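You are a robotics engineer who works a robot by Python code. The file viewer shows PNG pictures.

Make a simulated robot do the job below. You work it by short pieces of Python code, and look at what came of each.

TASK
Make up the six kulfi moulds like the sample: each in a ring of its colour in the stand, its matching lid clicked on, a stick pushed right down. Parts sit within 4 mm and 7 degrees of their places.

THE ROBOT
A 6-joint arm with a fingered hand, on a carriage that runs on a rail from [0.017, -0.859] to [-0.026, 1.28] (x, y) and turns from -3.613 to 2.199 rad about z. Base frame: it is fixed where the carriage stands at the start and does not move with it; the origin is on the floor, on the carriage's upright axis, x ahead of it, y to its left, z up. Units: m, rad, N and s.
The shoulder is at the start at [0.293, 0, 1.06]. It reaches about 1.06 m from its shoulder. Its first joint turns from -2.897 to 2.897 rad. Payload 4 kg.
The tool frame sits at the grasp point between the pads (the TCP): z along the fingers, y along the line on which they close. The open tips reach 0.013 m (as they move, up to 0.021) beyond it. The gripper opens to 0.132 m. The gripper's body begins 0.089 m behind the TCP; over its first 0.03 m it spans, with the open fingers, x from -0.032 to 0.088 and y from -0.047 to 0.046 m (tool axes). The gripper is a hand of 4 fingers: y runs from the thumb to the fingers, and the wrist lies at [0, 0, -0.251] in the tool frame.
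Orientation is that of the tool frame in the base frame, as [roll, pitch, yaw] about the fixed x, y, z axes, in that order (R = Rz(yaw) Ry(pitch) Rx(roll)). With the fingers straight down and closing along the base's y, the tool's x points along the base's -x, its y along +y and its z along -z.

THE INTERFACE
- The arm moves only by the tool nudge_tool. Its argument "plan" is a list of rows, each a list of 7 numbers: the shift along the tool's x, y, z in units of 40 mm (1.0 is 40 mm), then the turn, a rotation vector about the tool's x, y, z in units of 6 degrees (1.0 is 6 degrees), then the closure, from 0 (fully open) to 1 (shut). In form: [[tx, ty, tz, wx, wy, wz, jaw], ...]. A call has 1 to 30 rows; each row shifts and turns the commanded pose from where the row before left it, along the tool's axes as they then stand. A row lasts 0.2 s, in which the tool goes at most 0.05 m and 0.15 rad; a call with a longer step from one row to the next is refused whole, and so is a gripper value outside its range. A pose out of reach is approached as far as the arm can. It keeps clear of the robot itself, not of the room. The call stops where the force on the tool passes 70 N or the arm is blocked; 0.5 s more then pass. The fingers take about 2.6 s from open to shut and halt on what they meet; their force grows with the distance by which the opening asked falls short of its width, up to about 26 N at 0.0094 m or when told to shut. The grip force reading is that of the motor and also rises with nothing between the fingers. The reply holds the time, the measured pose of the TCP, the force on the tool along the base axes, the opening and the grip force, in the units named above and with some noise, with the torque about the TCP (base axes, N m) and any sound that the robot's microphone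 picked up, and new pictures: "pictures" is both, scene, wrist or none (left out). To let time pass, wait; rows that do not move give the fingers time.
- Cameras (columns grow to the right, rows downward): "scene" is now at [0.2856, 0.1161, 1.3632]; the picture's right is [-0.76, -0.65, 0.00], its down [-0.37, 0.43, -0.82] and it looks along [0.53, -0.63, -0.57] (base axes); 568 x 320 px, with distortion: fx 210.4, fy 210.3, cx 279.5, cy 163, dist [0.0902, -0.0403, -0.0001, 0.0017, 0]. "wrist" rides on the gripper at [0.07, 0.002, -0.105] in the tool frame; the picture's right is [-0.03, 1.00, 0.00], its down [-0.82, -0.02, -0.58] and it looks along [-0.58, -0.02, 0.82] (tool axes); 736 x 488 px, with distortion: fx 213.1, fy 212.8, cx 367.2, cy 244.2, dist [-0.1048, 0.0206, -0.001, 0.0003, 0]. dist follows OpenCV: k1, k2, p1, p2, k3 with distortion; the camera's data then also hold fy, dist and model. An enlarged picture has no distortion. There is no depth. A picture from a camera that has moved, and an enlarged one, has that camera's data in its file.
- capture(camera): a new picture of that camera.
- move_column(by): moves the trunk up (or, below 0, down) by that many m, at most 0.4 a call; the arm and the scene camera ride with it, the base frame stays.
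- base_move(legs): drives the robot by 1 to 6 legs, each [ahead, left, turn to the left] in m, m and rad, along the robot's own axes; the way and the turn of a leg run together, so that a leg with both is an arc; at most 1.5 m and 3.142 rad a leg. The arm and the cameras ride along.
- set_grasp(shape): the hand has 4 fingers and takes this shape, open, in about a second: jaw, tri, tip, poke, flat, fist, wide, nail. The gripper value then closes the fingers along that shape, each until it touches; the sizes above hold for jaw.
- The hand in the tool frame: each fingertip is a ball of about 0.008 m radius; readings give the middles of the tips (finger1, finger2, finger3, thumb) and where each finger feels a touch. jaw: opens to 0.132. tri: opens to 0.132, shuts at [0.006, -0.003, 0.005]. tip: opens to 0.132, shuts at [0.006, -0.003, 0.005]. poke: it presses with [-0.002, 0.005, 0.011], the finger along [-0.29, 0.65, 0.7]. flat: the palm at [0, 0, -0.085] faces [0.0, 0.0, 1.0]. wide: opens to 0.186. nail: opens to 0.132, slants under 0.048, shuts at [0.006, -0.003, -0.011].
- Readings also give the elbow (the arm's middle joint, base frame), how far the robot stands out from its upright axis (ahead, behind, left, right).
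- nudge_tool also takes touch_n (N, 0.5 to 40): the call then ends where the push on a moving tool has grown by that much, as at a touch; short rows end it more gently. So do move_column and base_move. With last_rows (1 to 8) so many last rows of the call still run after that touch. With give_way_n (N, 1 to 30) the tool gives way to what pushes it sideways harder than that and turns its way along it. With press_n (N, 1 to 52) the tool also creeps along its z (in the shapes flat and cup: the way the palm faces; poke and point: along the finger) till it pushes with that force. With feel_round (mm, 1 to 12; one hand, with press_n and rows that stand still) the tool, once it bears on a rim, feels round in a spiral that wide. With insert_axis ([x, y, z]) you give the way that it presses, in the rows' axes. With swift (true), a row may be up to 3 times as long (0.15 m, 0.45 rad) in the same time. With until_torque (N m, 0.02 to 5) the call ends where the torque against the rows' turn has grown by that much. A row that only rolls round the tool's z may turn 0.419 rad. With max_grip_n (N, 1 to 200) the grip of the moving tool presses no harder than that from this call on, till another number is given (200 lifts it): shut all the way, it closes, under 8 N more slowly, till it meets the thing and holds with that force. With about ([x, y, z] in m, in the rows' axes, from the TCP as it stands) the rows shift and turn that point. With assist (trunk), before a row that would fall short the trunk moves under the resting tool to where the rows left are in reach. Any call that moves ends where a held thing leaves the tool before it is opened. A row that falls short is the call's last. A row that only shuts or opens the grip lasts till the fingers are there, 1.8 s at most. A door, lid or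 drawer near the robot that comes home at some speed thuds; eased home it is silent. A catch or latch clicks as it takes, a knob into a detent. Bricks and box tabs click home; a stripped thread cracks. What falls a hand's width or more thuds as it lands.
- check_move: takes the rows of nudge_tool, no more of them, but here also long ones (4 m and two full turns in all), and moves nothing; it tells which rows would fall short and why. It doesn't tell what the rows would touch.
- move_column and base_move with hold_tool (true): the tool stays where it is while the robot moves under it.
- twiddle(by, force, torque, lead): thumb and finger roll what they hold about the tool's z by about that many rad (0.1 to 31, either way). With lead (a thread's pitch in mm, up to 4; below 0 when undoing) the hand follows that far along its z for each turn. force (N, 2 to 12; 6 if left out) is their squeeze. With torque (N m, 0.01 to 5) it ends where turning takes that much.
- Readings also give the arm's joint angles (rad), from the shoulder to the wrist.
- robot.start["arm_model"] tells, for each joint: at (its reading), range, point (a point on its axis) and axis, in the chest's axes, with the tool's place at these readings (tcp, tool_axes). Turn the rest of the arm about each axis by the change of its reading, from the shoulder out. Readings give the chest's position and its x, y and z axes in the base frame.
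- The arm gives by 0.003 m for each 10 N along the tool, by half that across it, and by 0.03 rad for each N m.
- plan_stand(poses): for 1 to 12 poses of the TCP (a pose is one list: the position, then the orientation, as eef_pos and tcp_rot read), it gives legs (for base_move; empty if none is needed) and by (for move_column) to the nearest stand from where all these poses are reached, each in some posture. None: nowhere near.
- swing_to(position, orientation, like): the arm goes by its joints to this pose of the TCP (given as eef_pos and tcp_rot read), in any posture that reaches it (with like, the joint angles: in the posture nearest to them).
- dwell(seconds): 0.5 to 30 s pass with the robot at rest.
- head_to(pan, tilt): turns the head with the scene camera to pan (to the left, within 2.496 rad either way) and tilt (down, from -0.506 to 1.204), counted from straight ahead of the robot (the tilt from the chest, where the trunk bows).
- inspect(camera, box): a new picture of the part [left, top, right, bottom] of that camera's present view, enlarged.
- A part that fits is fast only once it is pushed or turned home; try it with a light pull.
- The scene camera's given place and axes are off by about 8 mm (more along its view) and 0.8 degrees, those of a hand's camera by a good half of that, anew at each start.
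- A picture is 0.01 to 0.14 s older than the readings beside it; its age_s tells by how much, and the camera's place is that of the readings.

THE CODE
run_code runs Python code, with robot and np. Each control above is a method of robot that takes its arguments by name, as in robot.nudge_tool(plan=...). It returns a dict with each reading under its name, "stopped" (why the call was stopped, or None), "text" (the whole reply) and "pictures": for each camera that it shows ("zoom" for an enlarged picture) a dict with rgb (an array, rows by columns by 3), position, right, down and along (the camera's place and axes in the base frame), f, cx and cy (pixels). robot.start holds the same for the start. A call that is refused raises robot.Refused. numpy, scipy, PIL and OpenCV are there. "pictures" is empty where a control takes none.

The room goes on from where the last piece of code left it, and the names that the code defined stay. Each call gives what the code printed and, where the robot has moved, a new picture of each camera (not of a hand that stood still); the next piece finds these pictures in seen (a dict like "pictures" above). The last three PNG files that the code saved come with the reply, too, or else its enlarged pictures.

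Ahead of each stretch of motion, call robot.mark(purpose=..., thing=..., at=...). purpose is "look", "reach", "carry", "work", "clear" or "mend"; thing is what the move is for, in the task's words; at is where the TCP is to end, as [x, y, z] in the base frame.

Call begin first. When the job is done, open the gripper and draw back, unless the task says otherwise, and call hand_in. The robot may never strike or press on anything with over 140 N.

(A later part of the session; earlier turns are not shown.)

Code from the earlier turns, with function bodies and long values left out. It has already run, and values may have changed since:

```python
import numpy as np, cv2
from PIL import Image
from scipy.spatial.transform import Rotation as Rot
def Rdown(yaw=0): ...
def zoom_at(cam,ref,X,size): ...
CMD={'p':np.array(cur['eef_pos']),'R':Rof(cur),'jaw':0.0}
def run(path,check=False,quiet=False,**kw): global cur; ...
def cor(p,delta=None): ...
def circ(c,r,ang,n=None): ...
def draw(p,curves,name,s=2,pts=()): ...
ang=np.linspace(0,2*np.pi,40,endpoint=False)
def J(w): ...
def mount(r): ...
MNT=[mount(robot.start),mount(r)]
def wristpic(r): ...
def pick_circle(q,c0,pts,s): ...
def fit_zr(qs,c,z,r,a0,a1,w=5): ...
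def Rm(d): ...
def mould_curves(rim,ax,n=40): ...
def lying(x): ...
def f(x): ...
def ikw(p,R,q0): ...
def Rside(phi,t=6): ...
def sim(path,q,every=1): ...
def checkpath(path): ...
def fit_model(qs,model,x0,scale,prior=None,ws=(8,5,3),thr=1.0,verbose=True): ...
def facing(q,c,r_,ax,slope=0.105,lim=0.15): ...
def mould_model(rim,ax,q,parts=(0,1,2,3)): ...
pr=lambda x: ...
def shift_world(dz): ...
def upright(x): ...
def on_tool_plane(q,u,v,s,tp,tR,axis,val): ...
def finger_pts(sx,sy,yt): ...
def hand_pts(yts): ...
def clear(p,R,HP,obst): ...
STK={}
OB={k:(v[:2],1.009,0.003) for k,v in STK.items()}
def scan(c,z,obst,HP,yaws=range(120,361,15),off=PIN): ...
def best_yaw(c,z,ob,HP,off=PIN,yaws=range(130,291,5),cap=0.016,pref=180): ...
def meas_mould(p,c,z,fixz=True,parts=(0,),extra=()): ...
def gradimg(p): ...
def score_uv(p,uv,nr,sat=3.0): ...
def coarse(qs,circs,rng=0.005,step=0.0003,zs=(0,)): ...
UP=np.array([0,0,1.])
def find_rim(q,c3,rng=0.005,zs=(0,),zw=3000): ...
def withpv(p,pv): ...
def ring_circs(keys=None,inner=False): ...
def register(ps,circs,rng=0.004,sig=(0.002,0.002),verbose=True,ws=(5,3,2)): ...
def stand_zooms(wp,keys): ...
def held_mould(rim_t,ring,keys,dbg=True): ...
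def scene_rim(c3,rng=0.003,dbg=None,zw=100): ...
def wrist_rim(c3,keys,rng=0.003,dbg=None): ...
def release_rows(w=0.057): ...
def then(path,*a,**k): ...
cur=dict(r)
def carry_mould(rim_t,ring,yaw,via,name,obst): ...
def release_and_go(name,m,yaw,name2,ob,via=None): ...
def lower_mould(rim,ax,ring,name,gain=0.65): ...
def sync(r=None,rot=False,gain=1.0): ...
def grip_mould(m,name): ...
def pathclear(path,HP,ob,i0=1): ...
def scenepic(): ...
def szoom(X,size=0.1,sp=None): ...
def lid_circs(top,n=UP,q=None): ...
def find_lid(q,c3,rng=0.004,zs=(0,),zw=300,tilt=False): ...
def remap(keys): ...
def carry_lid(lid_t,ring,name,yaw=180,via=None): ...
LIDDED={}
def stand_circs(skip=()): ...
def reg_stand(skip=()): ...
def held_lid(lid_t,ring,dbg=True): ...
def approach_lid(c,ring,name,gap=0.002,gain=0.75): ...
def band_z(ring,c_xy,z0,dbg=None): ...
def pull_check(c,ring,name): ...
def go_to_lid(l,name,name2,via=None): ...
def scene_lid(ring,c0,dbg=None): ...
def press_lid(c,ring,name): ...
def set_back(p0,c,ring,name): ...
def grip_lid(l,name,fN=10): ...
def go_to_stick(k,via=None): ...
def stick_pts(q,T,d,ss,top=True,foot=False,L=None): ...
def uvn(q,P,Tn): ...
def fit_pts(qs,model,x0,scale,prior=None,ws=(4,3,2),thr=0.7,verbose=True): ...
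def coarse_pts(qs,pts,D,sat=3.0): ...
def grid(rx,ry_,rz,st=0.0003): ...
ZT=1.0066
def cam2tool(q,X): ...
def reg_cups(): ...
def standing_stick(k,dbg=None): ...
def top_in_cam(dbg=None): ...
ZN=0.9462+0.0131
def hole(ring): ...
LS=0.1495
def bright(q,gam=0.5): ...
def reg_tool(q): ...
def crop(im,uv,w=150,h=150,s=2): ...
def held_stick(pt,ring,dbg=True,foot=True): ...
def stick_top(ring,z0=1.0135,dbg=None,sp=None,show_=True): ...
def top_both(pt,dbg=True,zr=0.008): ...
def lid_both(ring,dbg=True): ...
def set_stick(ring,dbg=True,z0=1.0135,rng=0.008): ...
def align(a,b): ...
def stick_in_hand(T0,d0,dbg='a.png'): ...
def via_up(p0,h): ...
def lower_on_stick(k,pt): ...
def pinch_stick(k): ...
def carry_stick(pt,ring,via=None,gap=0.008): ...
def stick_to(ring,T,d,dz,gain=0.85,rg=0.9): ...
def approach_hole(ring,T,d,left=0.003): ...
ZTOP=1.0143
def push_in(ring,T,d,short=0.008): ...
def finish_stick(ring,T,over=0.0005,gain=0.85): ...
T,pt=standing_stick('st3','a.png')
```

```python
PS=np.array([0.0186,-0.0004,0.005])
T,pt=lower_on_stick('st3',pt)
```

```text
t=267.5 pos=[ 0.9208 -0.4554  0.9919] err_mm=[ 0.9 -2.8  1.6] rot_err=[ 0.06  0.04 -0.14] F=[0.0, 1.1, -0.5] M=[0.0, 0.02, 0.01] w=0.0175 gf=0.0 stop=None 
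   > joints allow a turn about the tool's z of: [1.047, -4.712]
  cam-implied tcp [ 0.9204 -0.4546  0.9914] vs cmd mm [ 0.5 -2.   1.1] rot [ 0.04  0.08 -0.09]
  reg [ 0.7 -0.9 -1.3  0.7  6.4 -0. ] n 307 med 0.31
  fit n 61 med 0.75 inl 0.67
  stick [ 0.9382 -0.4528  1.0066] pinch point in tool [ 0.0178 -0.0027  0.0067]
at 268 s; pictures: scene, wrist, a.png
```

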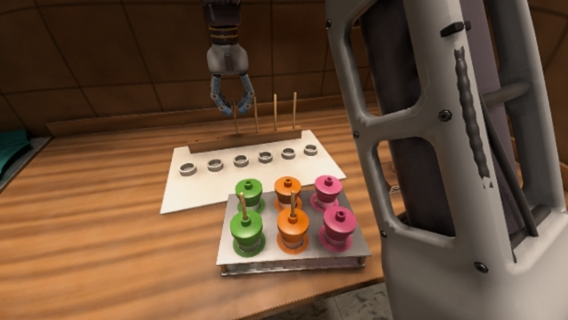

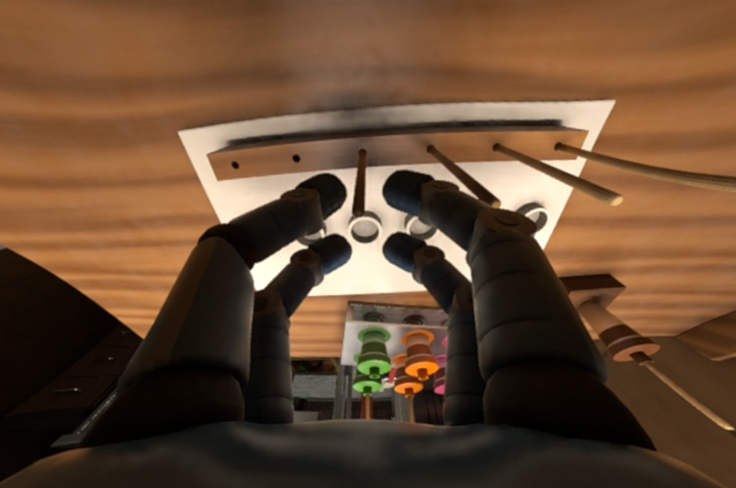

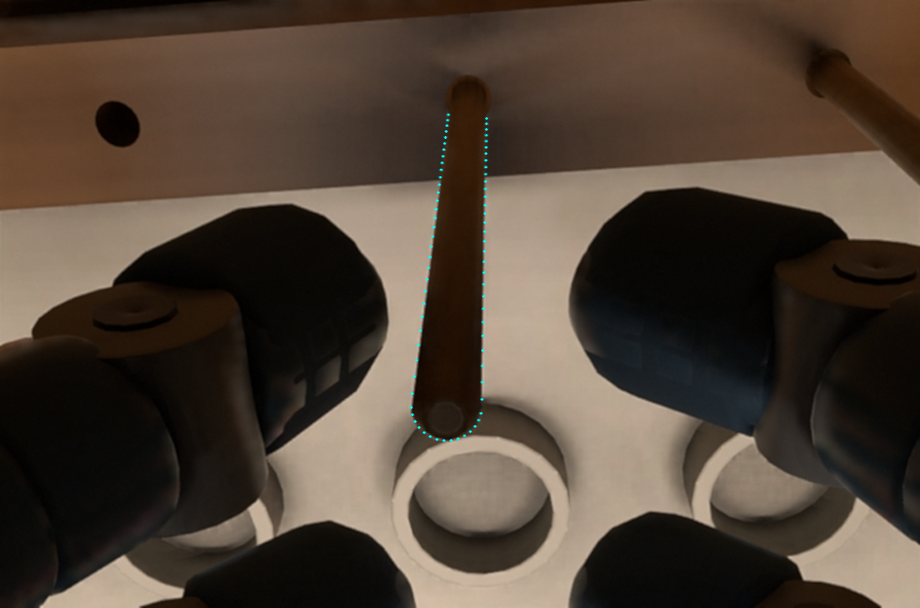

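```python
T,pt=pinch_stick('st3')
```

```text
t=270.0 pos=[ 0.9209 -0.4554  0.9922] err_mm=[ 0.5 -0.8  0.8] rot_err=[ 0.05 -0.09 -0.12] F=[-0.5, 0.1, -1.3] M=[0.03, -0.01, -0.01] w=0.0019 gf=0.1 stop=None 
   > mean force: [0.01, -0.04, 0.05]
   > joints allow a turn about the tool's z of: [1.047, -4.712]
  cam-implied tcp [ 0.9205 -0.4545  0.9918] vs cmd mm [0.1 0.1 0.3] rot [ 0.04  0.01 -0.07]
[[0.0176, 0.01, 0.0062], [-0.0179, 0.0098, 0.0052], [-0.0173, -0.009, 0.0053], [0.018, -0.0092, 0.006]]
  reg [-1.6 -1.2  0.1  1.8 -4.8 -0.4] n 302 med 0.25
  fit n 42 med 1.04 inl 0.48
  stick [ 0.9337 -0.4551  1.0066] pinch point in tool [ 0.0143 -0.0004  0.008 ]
at 270 s; pictures: scene, wrist, a.png
```

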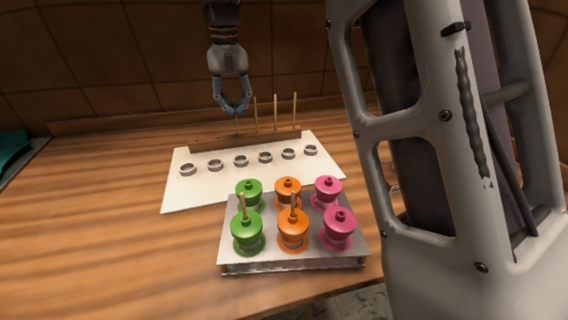

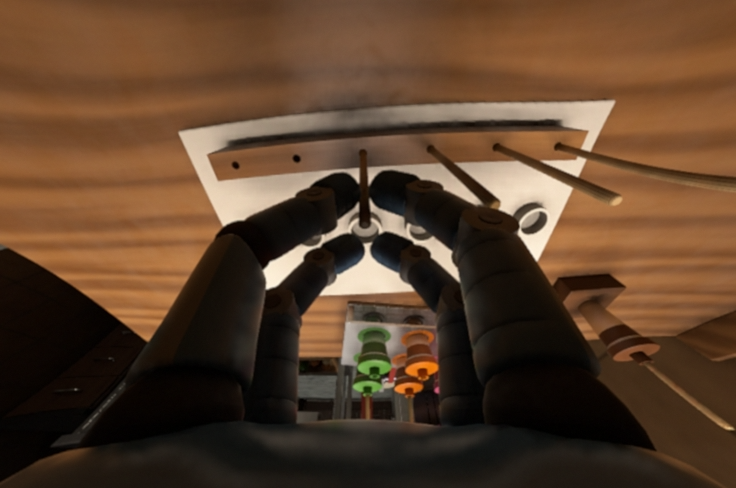

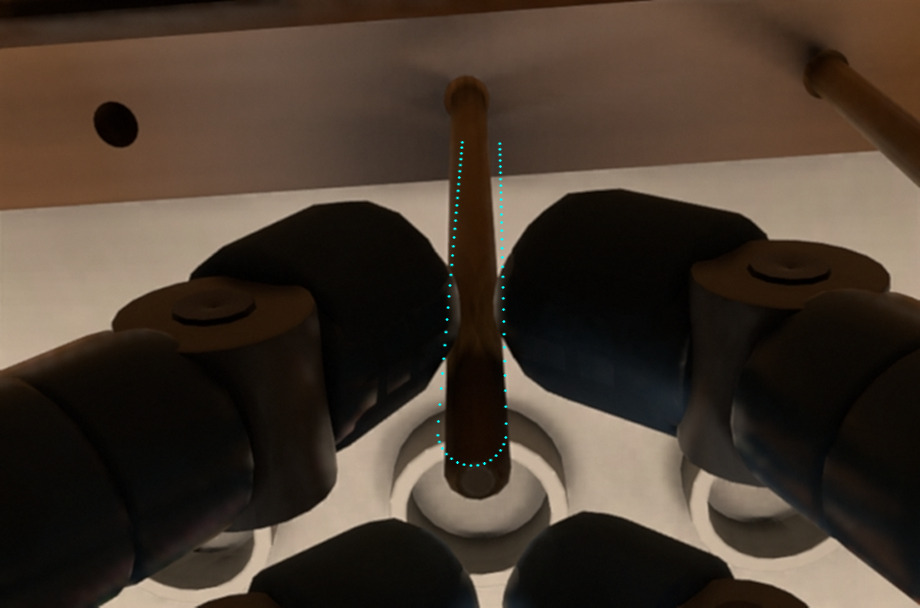

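```python
def standing_stick(k,dbg=None,T0=None,rng=0.007):
    pv=reg_cups();wp=wristpic(cur);T=np.r_[STK[k][:2],ZT] if T0 is None else np.array(T0)
    wz=bright(withpv(zoom_at('wrist',cor(wp),T-[0,0,0.025],0.06),pv));ss=np.linspace(0.004,0.105,34)
    d=coarse_pts([wz],lambda q:stick_pts(q,T,UP,np.linspace(0.004,0.012,6)),grid(rng,0.005,0))
    B=np.r_[STK[k][:2],0.892]
    def TD(x):
        T=np.r_[x[:2],ZT];b=np.r_[B[0],x[2],B[2]];return T,(T-b)/np.linalg.norm(T-b)
    x=fit_pts([wz],lambda x,q:stick_pts(q,*TD(x),ss),np.r_[(T+d)[:2],B[1]],np.full(3,.001),ws=(5,4,3))
    T,d=TD(x);Pt=cam2tool(wz,[T,T-d*0.023]);print('  stick',T,'tilt',np.round(np.degrees(d[:2]),1),'base y',round(x[2],4),'pinch point in tool',Pt[1])
    if dbg: draw(wz,[stick_pts(wz,T,d,ss)[0]],dbg,1.25)
    return T,Pt[1]
T,pt=standing_stick('st3','a.png')
s=bright(szoom(np.array([0.936,-0.48,0.95]),0.16));Image.fromarray(cv2.resize(s['rgb'],None,fx=1.6,fy=1.6)).save('b.png')
```

```text
reg [-1.5 -1.1 -0.1  1.3 -4.2 -0.2] n 291 med 0.27
  fit n 61 med 0.36 inl 0.74
  stick [ 0.9302 -0.4554  1.0066] tilt [-3.1 -1.3] base y -0.4527 pinch point in tool [ 0.012  -0.0006  0.0078]
at 270 s; pictures: a.png, b.png
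```

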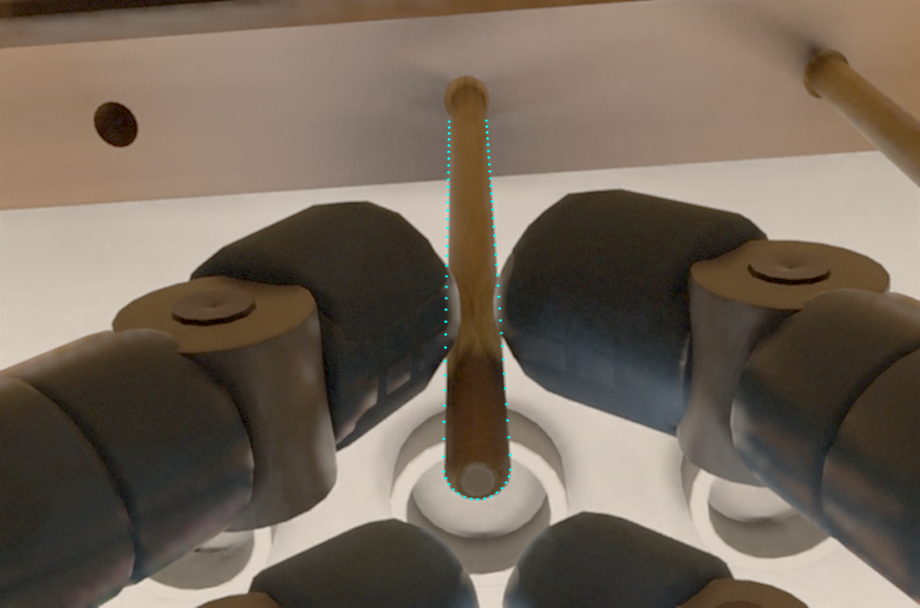

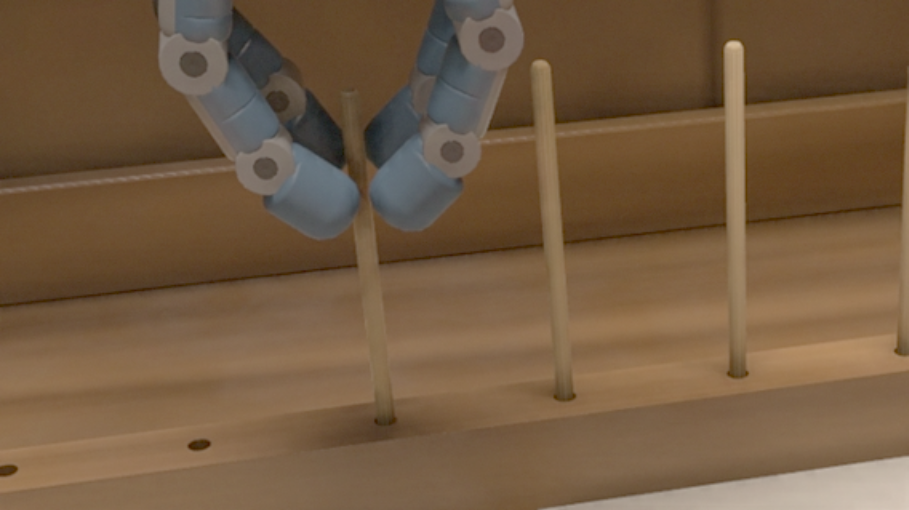

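```python
d0=upright(np.r_[0,0,0,np.radians([-3.0,-1.3])])[1]
PS=np.array([0.0183,-0.0006,0.005])
Rn=align(UP,d0)@Rdown(180);g=CMD['p'].copy();Rg=CMD['R'].copy()
pt_=pt+[0.0003,0,-0.0005]
tgt=g+Rg@pt_-Rn@PS;print(tgt-g)
robot.mark(purpose='mend',thing='stick',at=list(tgt))
path=[(g,Rg,J(0.009))]
path=then(path,[tgt],Rn,jaw=J(0.015),vmax=0.003,nmin=3,jfrac=(0,0.4))
r=run(path,check=True,pictures='both');MNT.append(mount(r));sync(r,rot=True)
T,pt=standing_stick('st3','a.png',T0=T,rng=0.004)
```

```text
[-0.0062 -0.0001 -0.0033]
t=271.7 pos=[ 0.9146 -0.4555  0.9886] err_mm=[ 0.3 -0.9  0.2] rot_err=[ 0.22  0.02 -0.13] F=[-0.8, -0.4, -0.3] M=[-0.03, -0.01, 0.04] w=0.0142 gf=0.1 stop=None 
   > joints allow a turn about the tool's z of: [1.047, -4.712]
  cam-implied tcp [ 0.914  -0.4546  0.9882] vs cmd mm [-0.3 -0.  -0.3] rot [ 0.16 -0.1  -0.03]
  reg [-0.2 -0.9 -0.3  1.9  0.2 -1.8] n 290 med 0.35
  fit n 68 med 0.44 inl 0.85
  stick [ 0.9309 -0.4555  1.0066] tilt [-2.8 -1.3] base y -0.4528 pinch point in tool [ 0.018  -0.0002  0.0052]
at 272 s; pictures: scene, wrist, a.png
```

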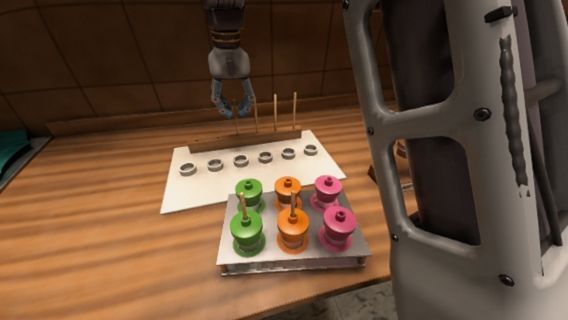

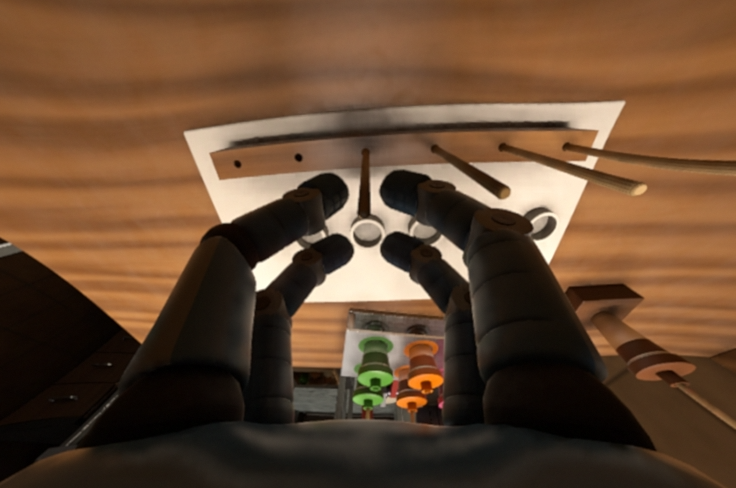

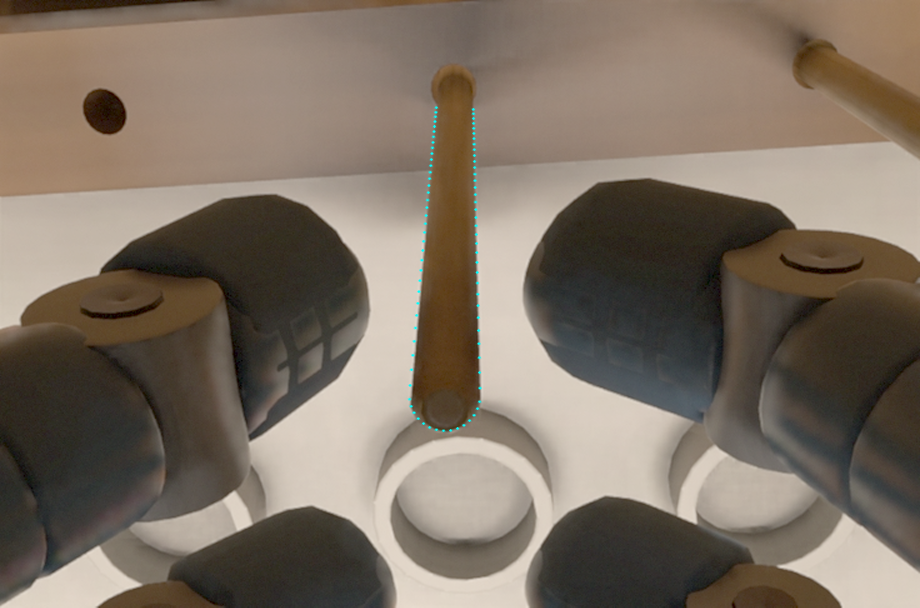

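```python
def pinch_stick(k,T0=None,purpose='reach'):
    g=CMD['p'].copy();Rg=CMD['R'].copy()
    robot.mark(purpose=purpose,thing='stick',at=list(g))
    r=run([(g,Rg,J(w)) for w in (0.011,0.0075,0.005,0.003,0.003)],max_grip_n=4,pictures='both');MNT.append(mount(r));sync(r,rot=True)
    print(r['fingertips'])
    return standing_stick(k,'a.png',T0=T0,rng=0.006)
T,pt=pinch_stick('st3',T,'mend')
```

```text
t=273.3 pos=[ 0.9137 -0.4551  0.9871] err_mm=[-0.3 -0.5 -1.1] rot_err=[ 0.18  0.1  -0.06] F=[0.4, 0.2, -0.5] M=[0.0, -0.01, -0.01] w=0.0075 gf=3.8 stop=None 
   > mean force: [-0.09, 0.06, -0.24]
   > touch: [[0.0188, 0.003, 0.004], -, -, [0.0189, -0.0034, 0.0037]]
   > joints allow a turn about the tool's z of: [1.047, -4.712]
  cam-implied tcp [ 0.9135 -0.456   0.9873] vs cmd mm [-0.5 -1.3 -0.8] rot [ 0.09 -0.02  0.03]
[[0.0182, 0.0086, 0.004], [-0.0177, 0.0068, 0.0029], [-0.0181, -0.0069, 0.003], [0.0183, -0.01, 0.0039]]
  reg [-0.3  0.8 -0.8  0.2 -0.8 -2.3] n 303 med 0.29
  fit n 59 med 0.64 inl 0.85
  stick [ 0.9303 -0.4551  1.0066] tilt [-3.1 -1.3] base y -0.4525 pinch point in tool [ 0.0181 -0.0004  0.0038]
at 273 s; pictures: scene, wrist, a.png
```

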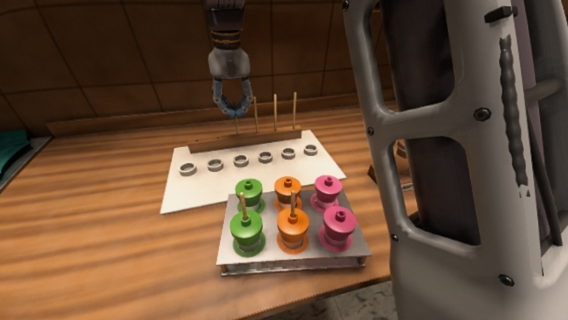

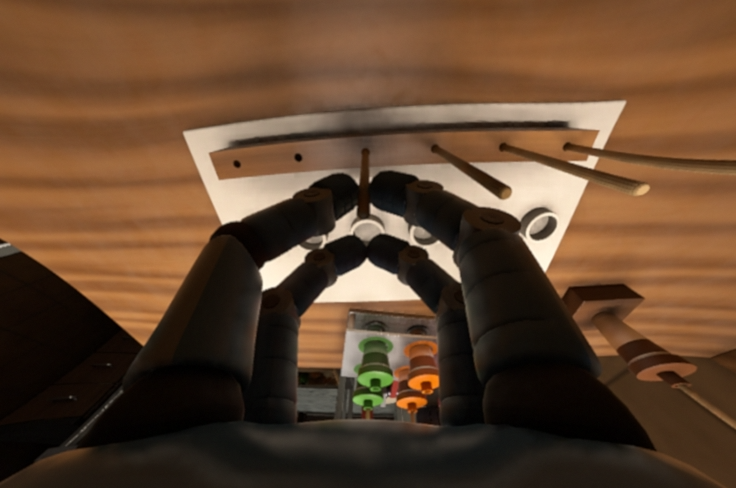

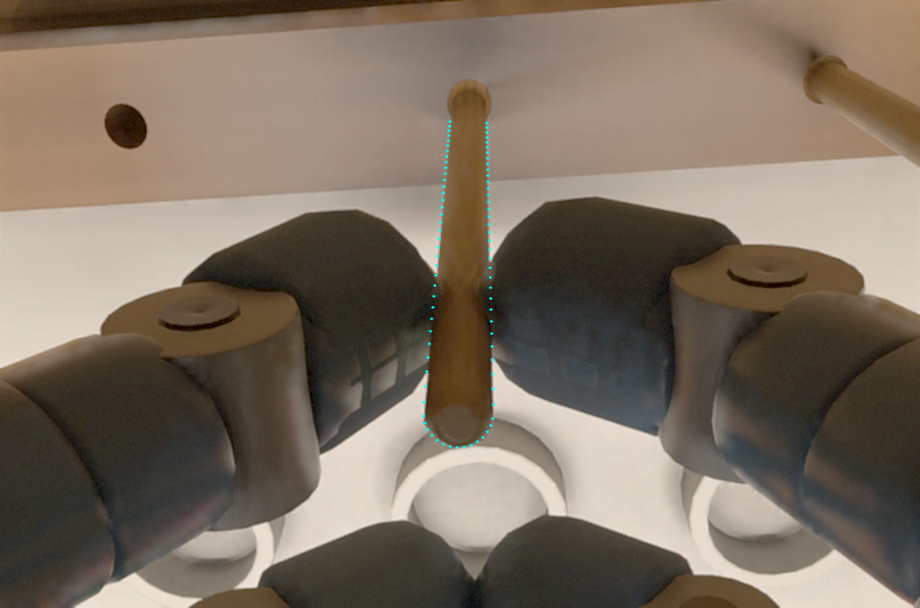

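```python
def carry_stick(pt,ring,via=None,gap=0.006):
    g=CMD['p'].copy();Rg=CMD['R'].copy();Rp=Rdown(180);foot_t=pt+[0,0,LS-0.023];jw=CMD['jaw']
    tgt=hole(ring)+[0,0,gap]-Rp@foot_t
    robot.mark(purpose='carry',thing='stick',at=list(tgt))
    piv_t=pt+[0,0,0.108];piv=g+Rg@piv_t;rv=Rot.from_matrix(Rg.T@Rp).as_rotvec();path=[]
    for h,t in ((0.004,0.3),(0.012,0.7),(0.025,1),(0.041,1)):
        R=Rg@Rot.from_rotvec(rv*t).as_matrix();path.append((piv+[0,0,h]-R@piv_t,R,jw))
    g=path[-1][0]-[0,0,0.041]
    dv=tgt-g;dv[2]=0;L=np.linalg.norm(dv);dv/=L
    pts=via(g,tgt) if via else [np.r_[(g+dv*0.03)[:2],g[2]+0.075],np.r_[(g+dv*0.55*L)[:2],tgt[2]+0.016],tgt-dv*0.03+[0,0,0.012]]
    path=then(path,pts+[tgt],Rp,vmax=0.03)
    HPc=hand_pts([[0.008]]*4);ds=np.linspace(-0.02,LS-0.026,25)
    HP=(np.vstack([HPc[0],pt+np.outer(ds,[0,0,1])]),np.r_[HPc[1],np.full(len(ds),0.003)])
    cl=pathclear(path,HP,OB,0);print('  rows',len(path),'clearance',cl);assert cl[0]>0.005
    r=run(path,check=True,pictures='both');MNT.append(mount(r));sync(r,rot=True)
del OB['st3']
pt=np.array([0.0183,-0.0005,0.004])
carry_stick(pt,'Pn')
T,d,pt=held_stick(pt,'Pn')
```

```text
rows 21 clearance (np.float64(0.006299775665047805), 'Pn nub')
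t=278.0 pos=[ 0.5274 -0.5926  1.0983] err_mm=[1.1 0.8 2.5] rot_err=[ 0.15  0.06 -0.17] F=[0.2, 0.6, -0.2] M=[0.01, 0.02, -0.04] w=0.0073 gf=3.7 stop=None 
   > touch: [[0.0186, 0.0031, 0.004], -, -, [0.0183, -0.0039, 0.0038]]
   > joints allow a turn about the tool's z of: [1.222, -4.712]
  cam-implied tcp [ 0.5291 -0.5918  1.0971] vs cmd mm [2.8 1.6 1.3] rot [ 0.15  0.07 -0.16]
  reg [-0.7 -2.  -0.8  2.6  6.   1.1] n 1401 med 0.28
  fit n 151 med 0.37 inl 0.8
  top [ 0.5458 -0.5933  1.1154] tilt [ 0.4  -0.18] foot-hole mm [0.1 0.  6.6] axis at hole mm [0.1 0.1] pinch in tool [ 0.0179 -0.0004  0.0041]
at 278 s; pictures: scene, wrist, a.png
```

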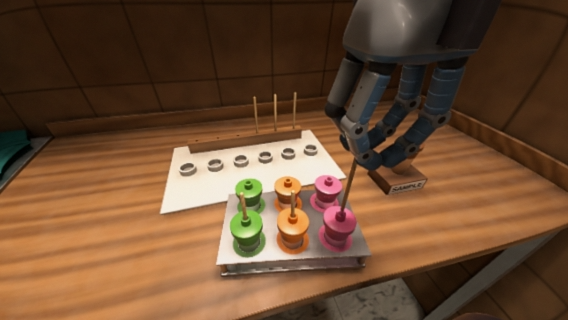

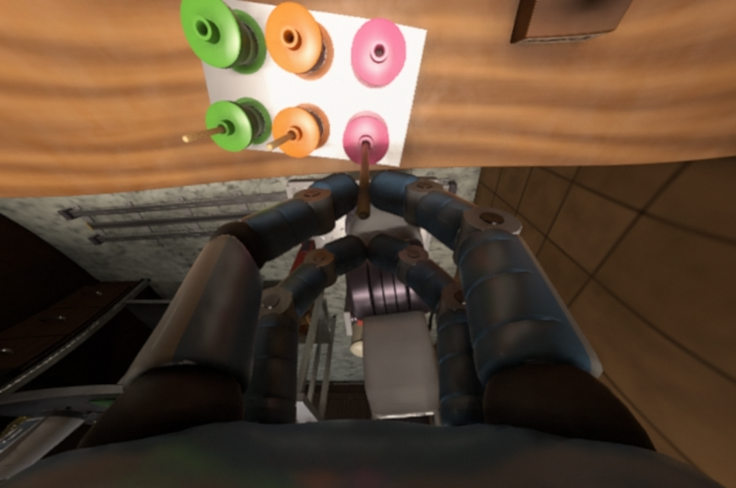

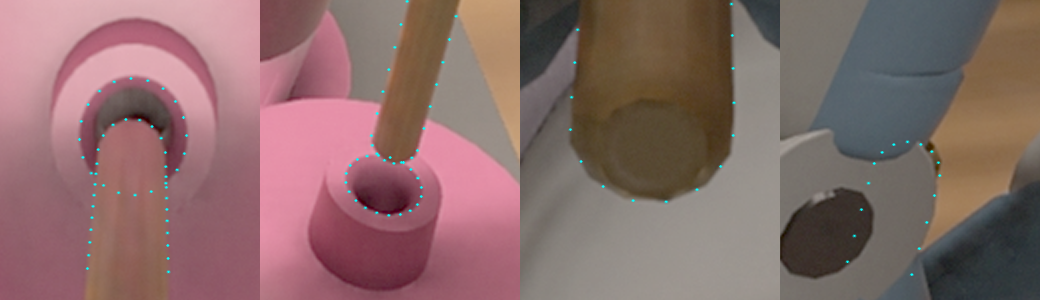

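```python
T,d,pt=approach_hole('Pn',T,d,left=0.002)
```

```text
t=278.7 pos=[ 0.5274 -0.5923  1.0944] err_mm=[-0.8 -0.8  2.1] rot_err=[-0.2   0.05 -0.08] F=[0.4, -0.2, 0.7] M=[0.0, 0.0, 0.0] w=0.0073 gf=4.1 stop=None 
   > touch: [[0.019, 0.0024, 0.0036], -, -, [0.0184, -0.0034, 0.004]]
   > joints allow a turn about the tool's z of: [1.222, -4.712]
  cam-implied tcp [ 0.527 -0.591  1.093] vs cmd mm [-1.2  0.5  0.6] rot [-0.33  0.01  0.03]
  reg [ 0.6 -2.4 -1.8  2.8  7.7 -2. ] n 1407 med 0.27
  fit n 131 med 0.35 inl 0.76
  top [ 0.5444 -0.5925  1.1101] tilt [-0.24  0.42] foot-hole mm [ 0.4 -0.7  1.3] axis at hole mm [ 0.4 -0.7] pinch in tool [ 0.0177 -0.0004  0.0045]
at 279 s; pictures: scene, wrist, a.png
```

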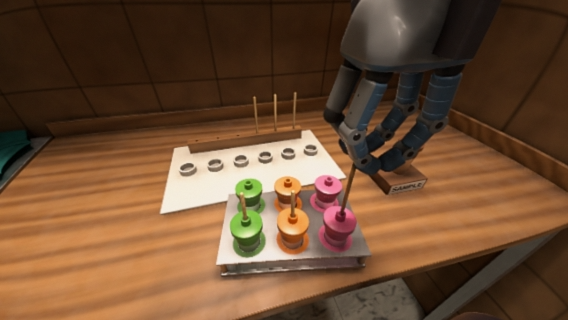

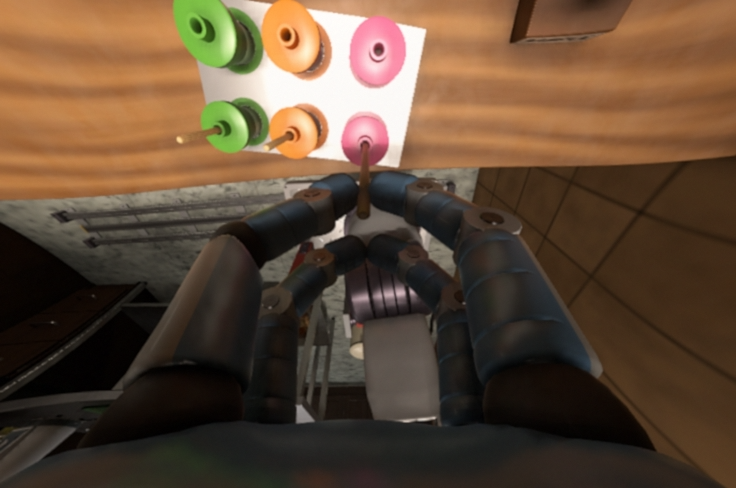

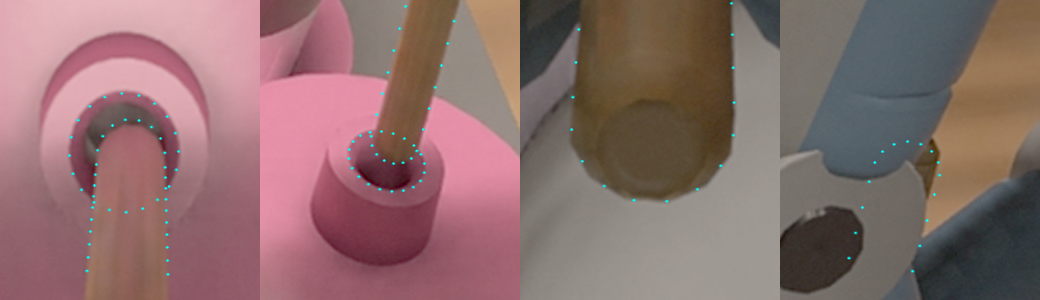

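```python
T,d,pt2=push_in('Pn',T,d)
```

```text
t=282.8 pos=[ 0.5262 -0.5906  1.0056] err_mm=[-0.9  0.7  0.4] rot_err=[-0.26 -0.1  -0.02] F=[-0.5, 0.3, 0.1] M=[-0.02, 0.0, 0.04] w=0.0073 gf=4.2 stop=None 
   > touch: [[0.0193, 0.0023, 0.0043], -, -, [0.0189, -0.0035, 0.0044]]
   > joints allow a turn about the tool's z of: [1.222, -4.712]
  cam-implied tcp [ 0.5251 -0.5911  1.005 ] vs cmd mm [-2.   0.1 -0.2] rot [-0.24 -0.16 -0.14]
  reg [ 1.2 -1.4 -1.6  6.   6.4  1.5] n 1050 med 0.34
  fit n 97 med 0.88 inl 0.59
  top [ 0.5407 -0.5908  1.0181] tilt [-2.88  1.44] | vs lid centre mm: top [-3.9  2.1] collar [-1.   0.6] foot [ 3.5 -1.7] | pinch pt in tool [ 0.0161 -0.0006  0.0087]
at 283 s; pictures: scene, wrist, a.png
```

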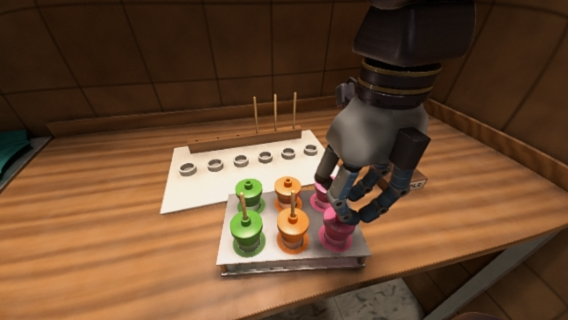

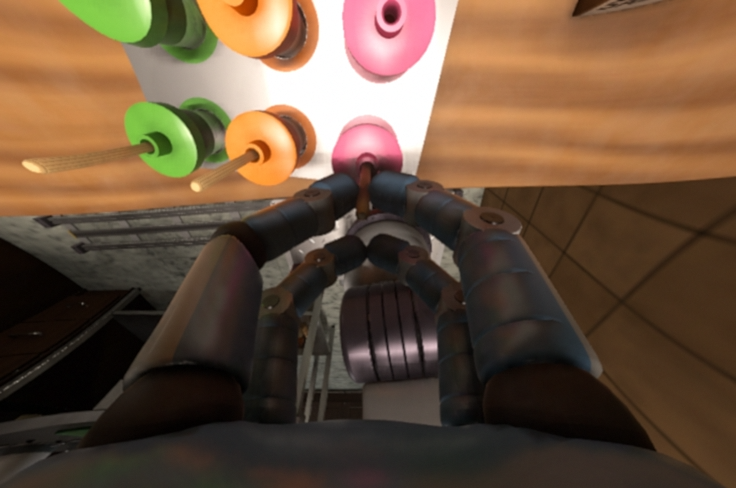

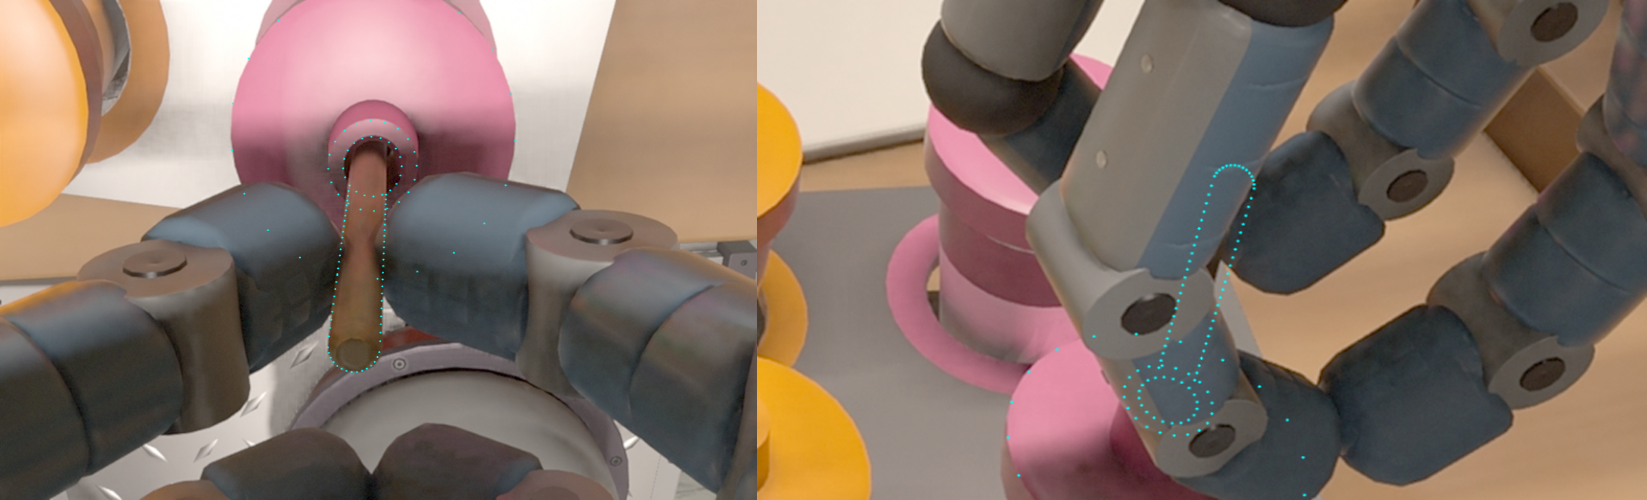

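```python
def held_top(ring,pt,dbg='a.png'):
    "held stick in the collar, wrist camera only; depth of its top along the tool is known from the grip"
    pv,_=reg_stand();wp=wristpic(cur);q=withpv(wp,pv);tp,tR=reg_tool(q);H=hole(ring)
    T0=tp+tR@(pt-[0,0,0.023]);w2=bright(withpv(zoom_at('wrist',cor(wp),T0-UP*0.02,0.06),pv))
    dT=coarse_pts([w2],lambda q:stick_pts(q,T0,UP,np.linspace(0.004,0.012,6)),grid(0.003,0.003,0))
    ss=np.r_[np.linspace(0.004,0.016,8),np.linspace(0.036,T0[2]-ZN-0.002,10)]
    def TD(x): return upright(np.r_[x[:2],T0[2],0,x[2]])
    x=fit_pts([w2],lambda x,q:stick_pts(q,*TD(x),ss),np.r_[(T0+dT)[:2],0],np.array([.001,.001,.01]),ws=(5,4,3))
    T,d=TD(x);print('  top',T,'vs lid mm',np.round((T-H)[:2]*1000,1),'y tilt',round(np.degrees(x[2]),2),'top in tool',cam2tool(q,T))
    if dbg: draw(w2,[stick_pts(w2,T,d,ss)[0]]+[circ(*k[:2],ang[::2],k[2]) for k in lid_circs(*LIDDED[ring])],dbg,1.2)
    return T,d
_=set_stick('On',z0=ZTOP)
T,d=held_top('Pn',np.array([0.018,-0.0005,0.0042]),'b.png')
```

```text
reg [ 1.2 -1.4 -1.6  5.9  6.5  1.5] n 1068 med 0.35
  fit n 116 med 0.35 inl 0.88
  top [ 0.5568 -0.5154  1.0142] tilt [-0.57  1.55] | vs lid centre mm: top [-0.8  2.8] collar [-0.2  1.3] foot [ 0.7 -1.3] | pinch pt in tool [ 0.0312 -0.0759  0.013 ]
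  reg [ 1.2 -1.4 -1.6  5.9  6.3  1.5] n 1045 med 0.34
  fit n 43 med 0.46 inl 0.81
  top [ 0.5434 -0.5912  1.0226] vs lid mm [-1.2  1.8] y tilt 0.75 top in tool [ 0.0177 -0.001  -0.0188]
at 283 s; pictures: a.png, b.png
```

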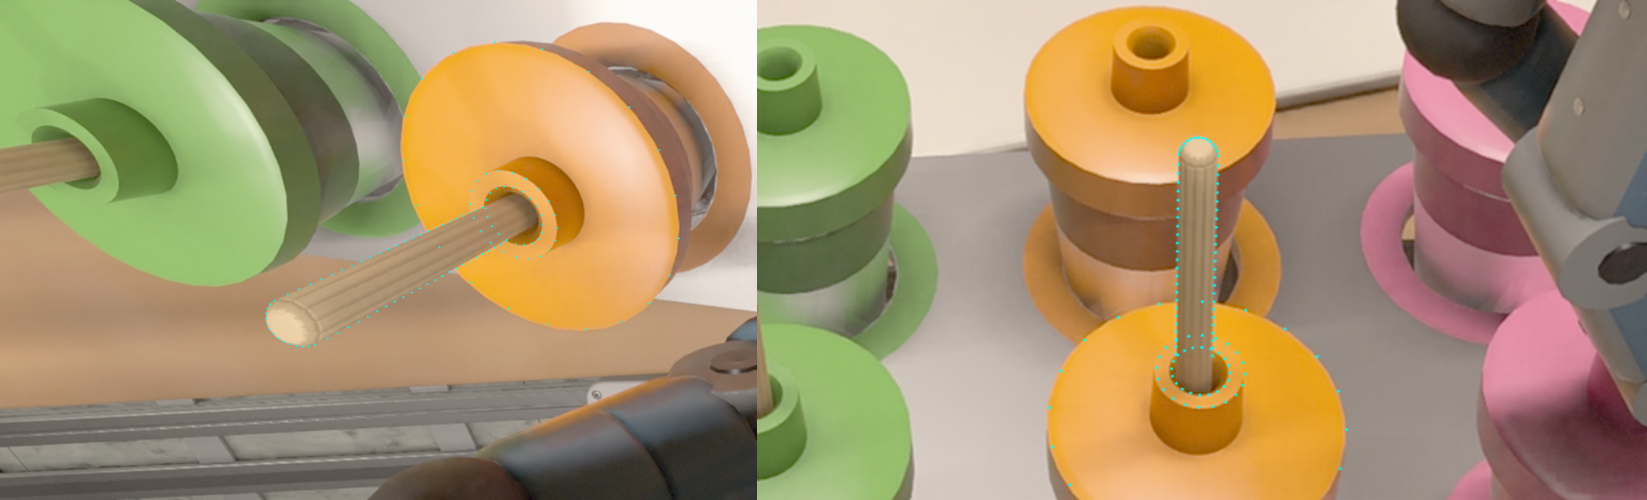

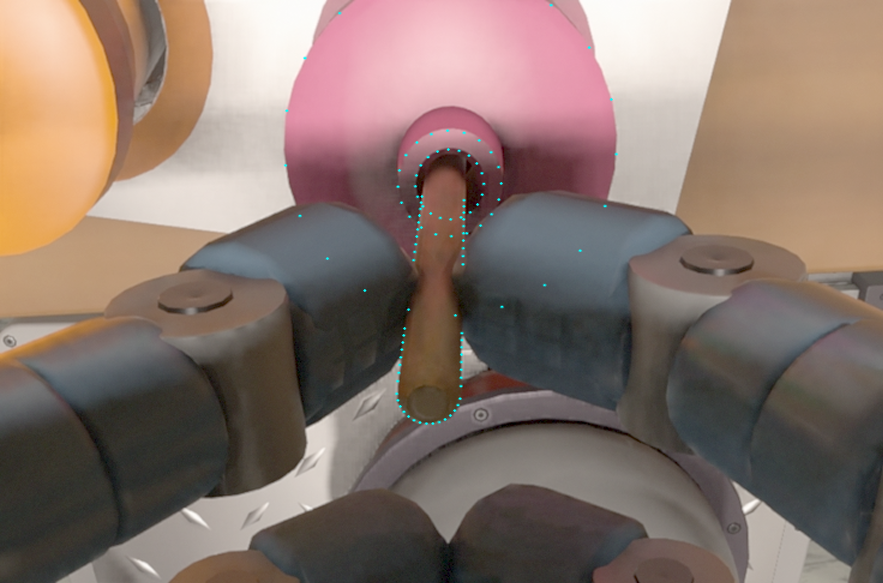

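```python
def finish_stick(ring,T,d,over=0.0005):
    g=CMD['p'].copy();Rg=CMD['R'].copy();jw=CMD['jaw'];H=hole(ring)
    dz=T[2]-ZTOP+over;tgt,Rn=stick_to(ring,T,d,dz,gain=0.85,rg=0.75);e=(tgt-g)*[1,1,0];print('  shift mm',np.round((tgt-g)*1000,1))
    robot.mark(purpose='work',thing='stick',at=list(tgt))
    rv=Rot.from_matrix(Rg.T@Rn).as_rotvec()
    path=[(g+e*0.6+[0,0,-dz*0.3],Rg@Rot.from_rotvec(rv*0.6).as_matrix(),jw),(g+e+[0,0,-dz*0.7],Rn,jw),(tgt,Rn,jw),(tgt,Rn,jw)]+[(tgt,Rn,J(w)) for w in (0.008,0.013,0.02)]
    r=run(path,pictures='both');MNT.append(mount(r));sync(r,rot=True)
    OB[ring+' stick']=(H[:2],1.0145,0.003)
finish_stick('Pn',T,d)
def loose_top(ring,dbg='a.png'):
    "released stick, wrist camera only, top at its seated height"
    pv,_=reg_stand();wp=wristpic(cur);H=hole(ring);T0=np.r_[H[:2],ZTOP]
    w2=bright(withpv(zoom_at('wrist',cor(wp),T0-UP*0.02,0.06),pv))
    dT=coarse_pts([w2],lambda q:stick_pts(q,T0,UP,np.linspace(0.004,0.012,6)),grid(0.007,0.007,0))
    ss=np.linspace(0.004,0.05,24)
    def TD(x): return upright(np.r_[x[:2],T0[2],(x[0]-H[0])/0.09,x[2]])
    x=fit_pts([w2],lambda x,q:stick_pts(q,*TD(x),ss),np.r_[(T0+dT)[:2],dT[1]/0.09],np.array([.001,.001,.01]),ws=(5,4,3))
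    T,d=TD(x);print('  top vs lid mm',np.round((T-H)[:2]*1000,1),'y tilt',round(np.degrees(x[2]),2))
    if dbg: draw(w2,[stick_pts(w2,T,d,ss)[0]]+[circ(*k[:2],ang[::2],k[2]) for k in lid_circs(*LIDDED[ring])],dbg,1.2)
    return T,d
_=loose_top('Pn')
```

```text
shift mm [ 1.1 -1.1 -8.8]
t=285.2 pos=[ 0.5266 -0.5939  0.9973] err_mm=[ 0.4 -1.7  1.1] rot_err=[-0.01  0.22  0.01] F=[0.5, -0.3, 0.1] M=[0.0, 0.0, 0.03] w=0.0188 gf=0.1 stop=None 
   > mean force: [0.27, -0.05, 0.09]
   > joints allow a turn about the tool's z of: [1.222, -4.712]
  cam-implied tcp [ 0.5258 -0.5921  0.9953] vs cmd mm [-0.4  0.1 -1. ] rot [-0.07  0.27  0.02]
  reg [ 0.6 -2.4 -0.9  5.9  4.6 -1.3] n 1031 med 0.34
  fit n 53 med 0.24 inl 0.81
  top vs lid mm [ 0.  -0.8] y tilt -1.05
at 285 s; pictures: scene, wrist, a.png
```

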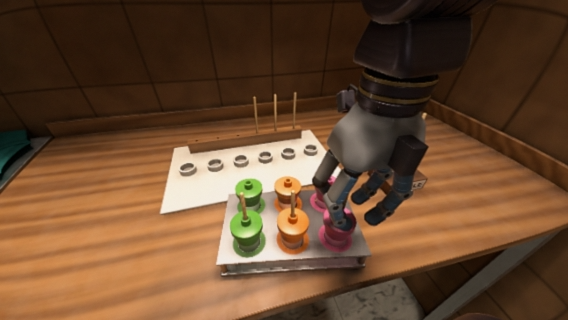

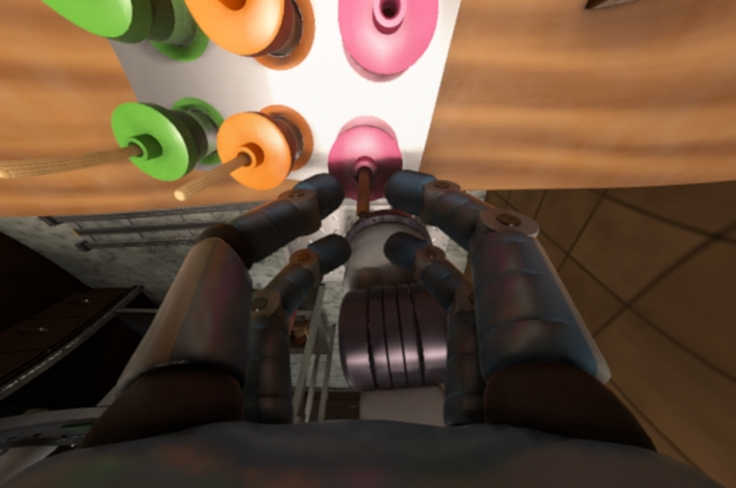

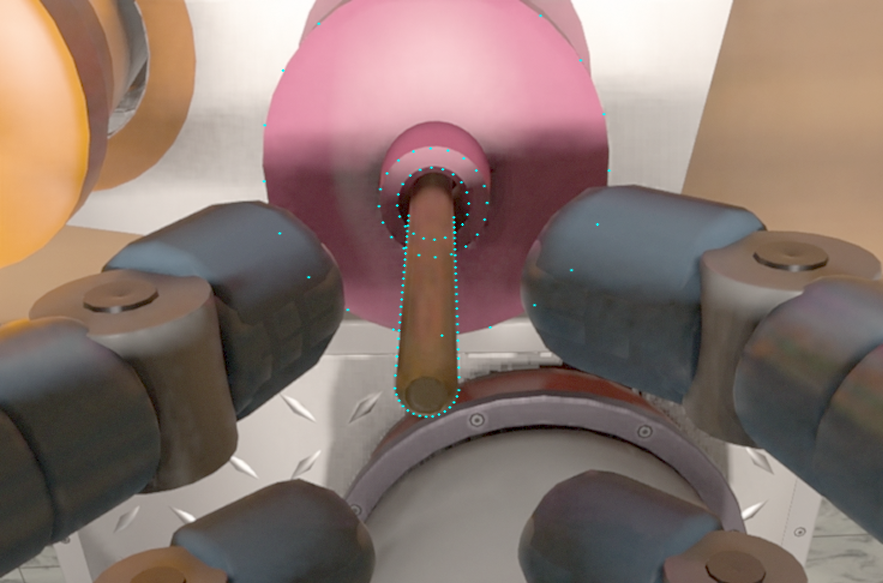

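```python
PS=np.array([0.0186,-0.0005,0.005])
go_to_stick('st4',via_up)
T,pt=standing_stick('st4','a.png')
```

```text
rows 14 (np.float64(0.013119285310466446), 'Pn stick')
t=288.5 pos=[ 0.9216 -0.512   1.0355] err_mm=[3.9 1.  4.5] rot_err=[-0.15 -0.06 -0.  ] F=[0.7, -0.8, 0.5] M=[0.01, -0.01, 0.03] w=0.0205 gf=0.1 stop=None 
   > joints allow a turn about the tool's z of: [1.222, -4.712]
  cam-implied tcp [ 0.9201 -0.5135  1.0337] vs cmd mm [ 2.4 -0.6  2.7] rot [-0.05  0.07 -0.12]
  reg [ 1.5  0.4 -1.6 -0.5  7.8  0.2] n 423 med 0.27
  fit n 68 med 0.27 inl 0.87
  stick [ 0.9403 -0.5128  1.0066] tilt [ 2.  -0.1] base y -0.5127 pinch point in tool [ 0.0192 -0.0005  0.0487]
at 288 s; pictures: scene, wrist, a.png
```

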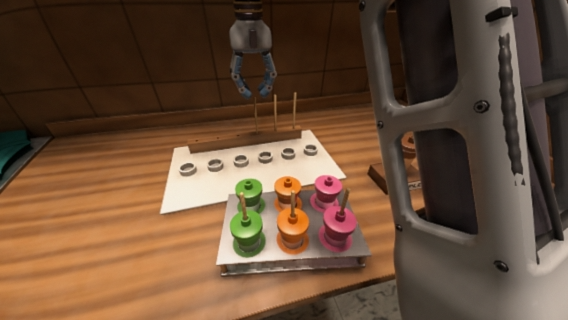

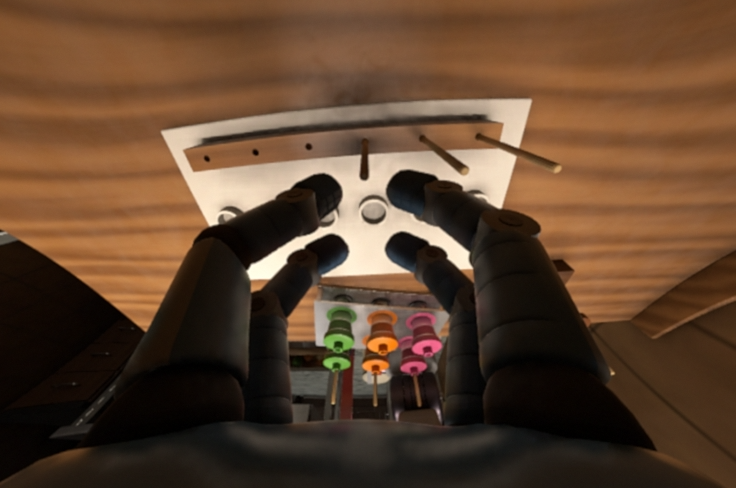

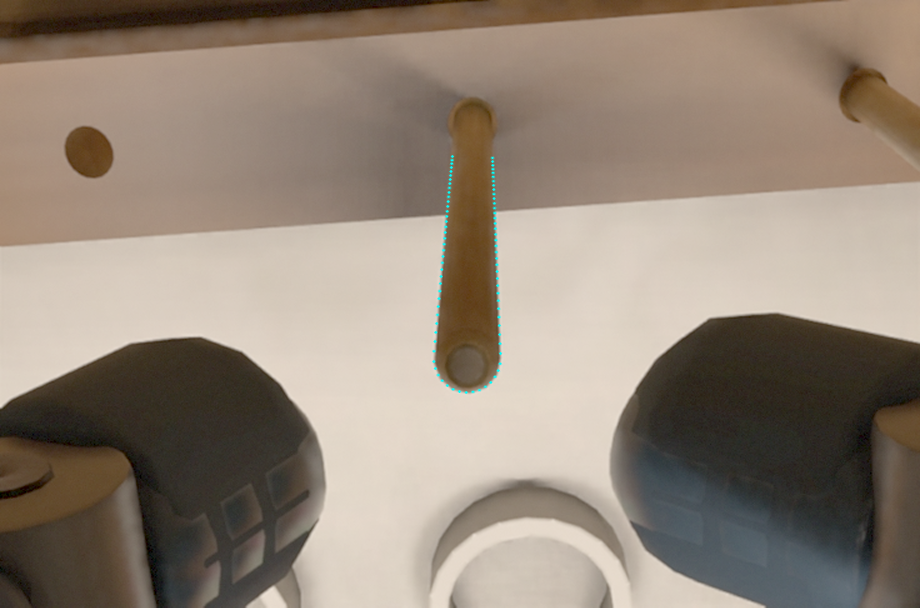

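```python
STK['st4']=np.array([0.9402,-0.5128,ZT]);STK['st5']=np.array([0.9425,-0.5727,ZT]);STK['st6']=np.array([0.9448,-0.6326,ZT])
for k in('st4','st5','st6'): OB[k]=(STK[k][:2],1.009,0.003)
T,pt=standing_stick('st4')
PS=np.array([0.0185,-0.0005,0.005])
T,pt=lower_on_stick('st4',pt)
```

```text
reg [ 1.1  0.4 -1.4 -0.5  6.5  0.1] n 412 med 0.28
  fit n 63 med 0.53 inl 0.76
  stick [ 0.94   -0.5129  1.0066] tilt [-0.1 -0.1] base y -0.5126 pinch point in tool [ 0.0199 -0.0005  0.0489]
t=289.7 pos=[ 0.9212 -0.5164  0.9903] err_mm=[-0.1 -2.9  0.5] rot_err=[-0.14 -0.07  0.03] F=[0.0, 0.1, 0.2] M=[-0.04, 0.05, 0.0] w=0.0185 gf=0.0 stop=None 
   > joints allow a turn about the tool's z of: [1.222, -4.712]
  cam-implied tcp [ 0.9206 -0.5157  0.9895] vs cmd mm [-0.7 -2.2 -0.3] rot [-0.04  0.06  0.06]
  reg [-1.9 -0.3 -0.4  2.7 -5.5 -2.1] n 297 med 0.27
  fit n 59 med 0.33 inl 0.8
  stick [ 0.9382 -0.5129  1.0066] tilt [-1. -0.] base y -0.5129 pinch point in tool [ 0.0193 -0.0027  0.0052]
at 290 s; pictures: scene, wrist, a.png
```

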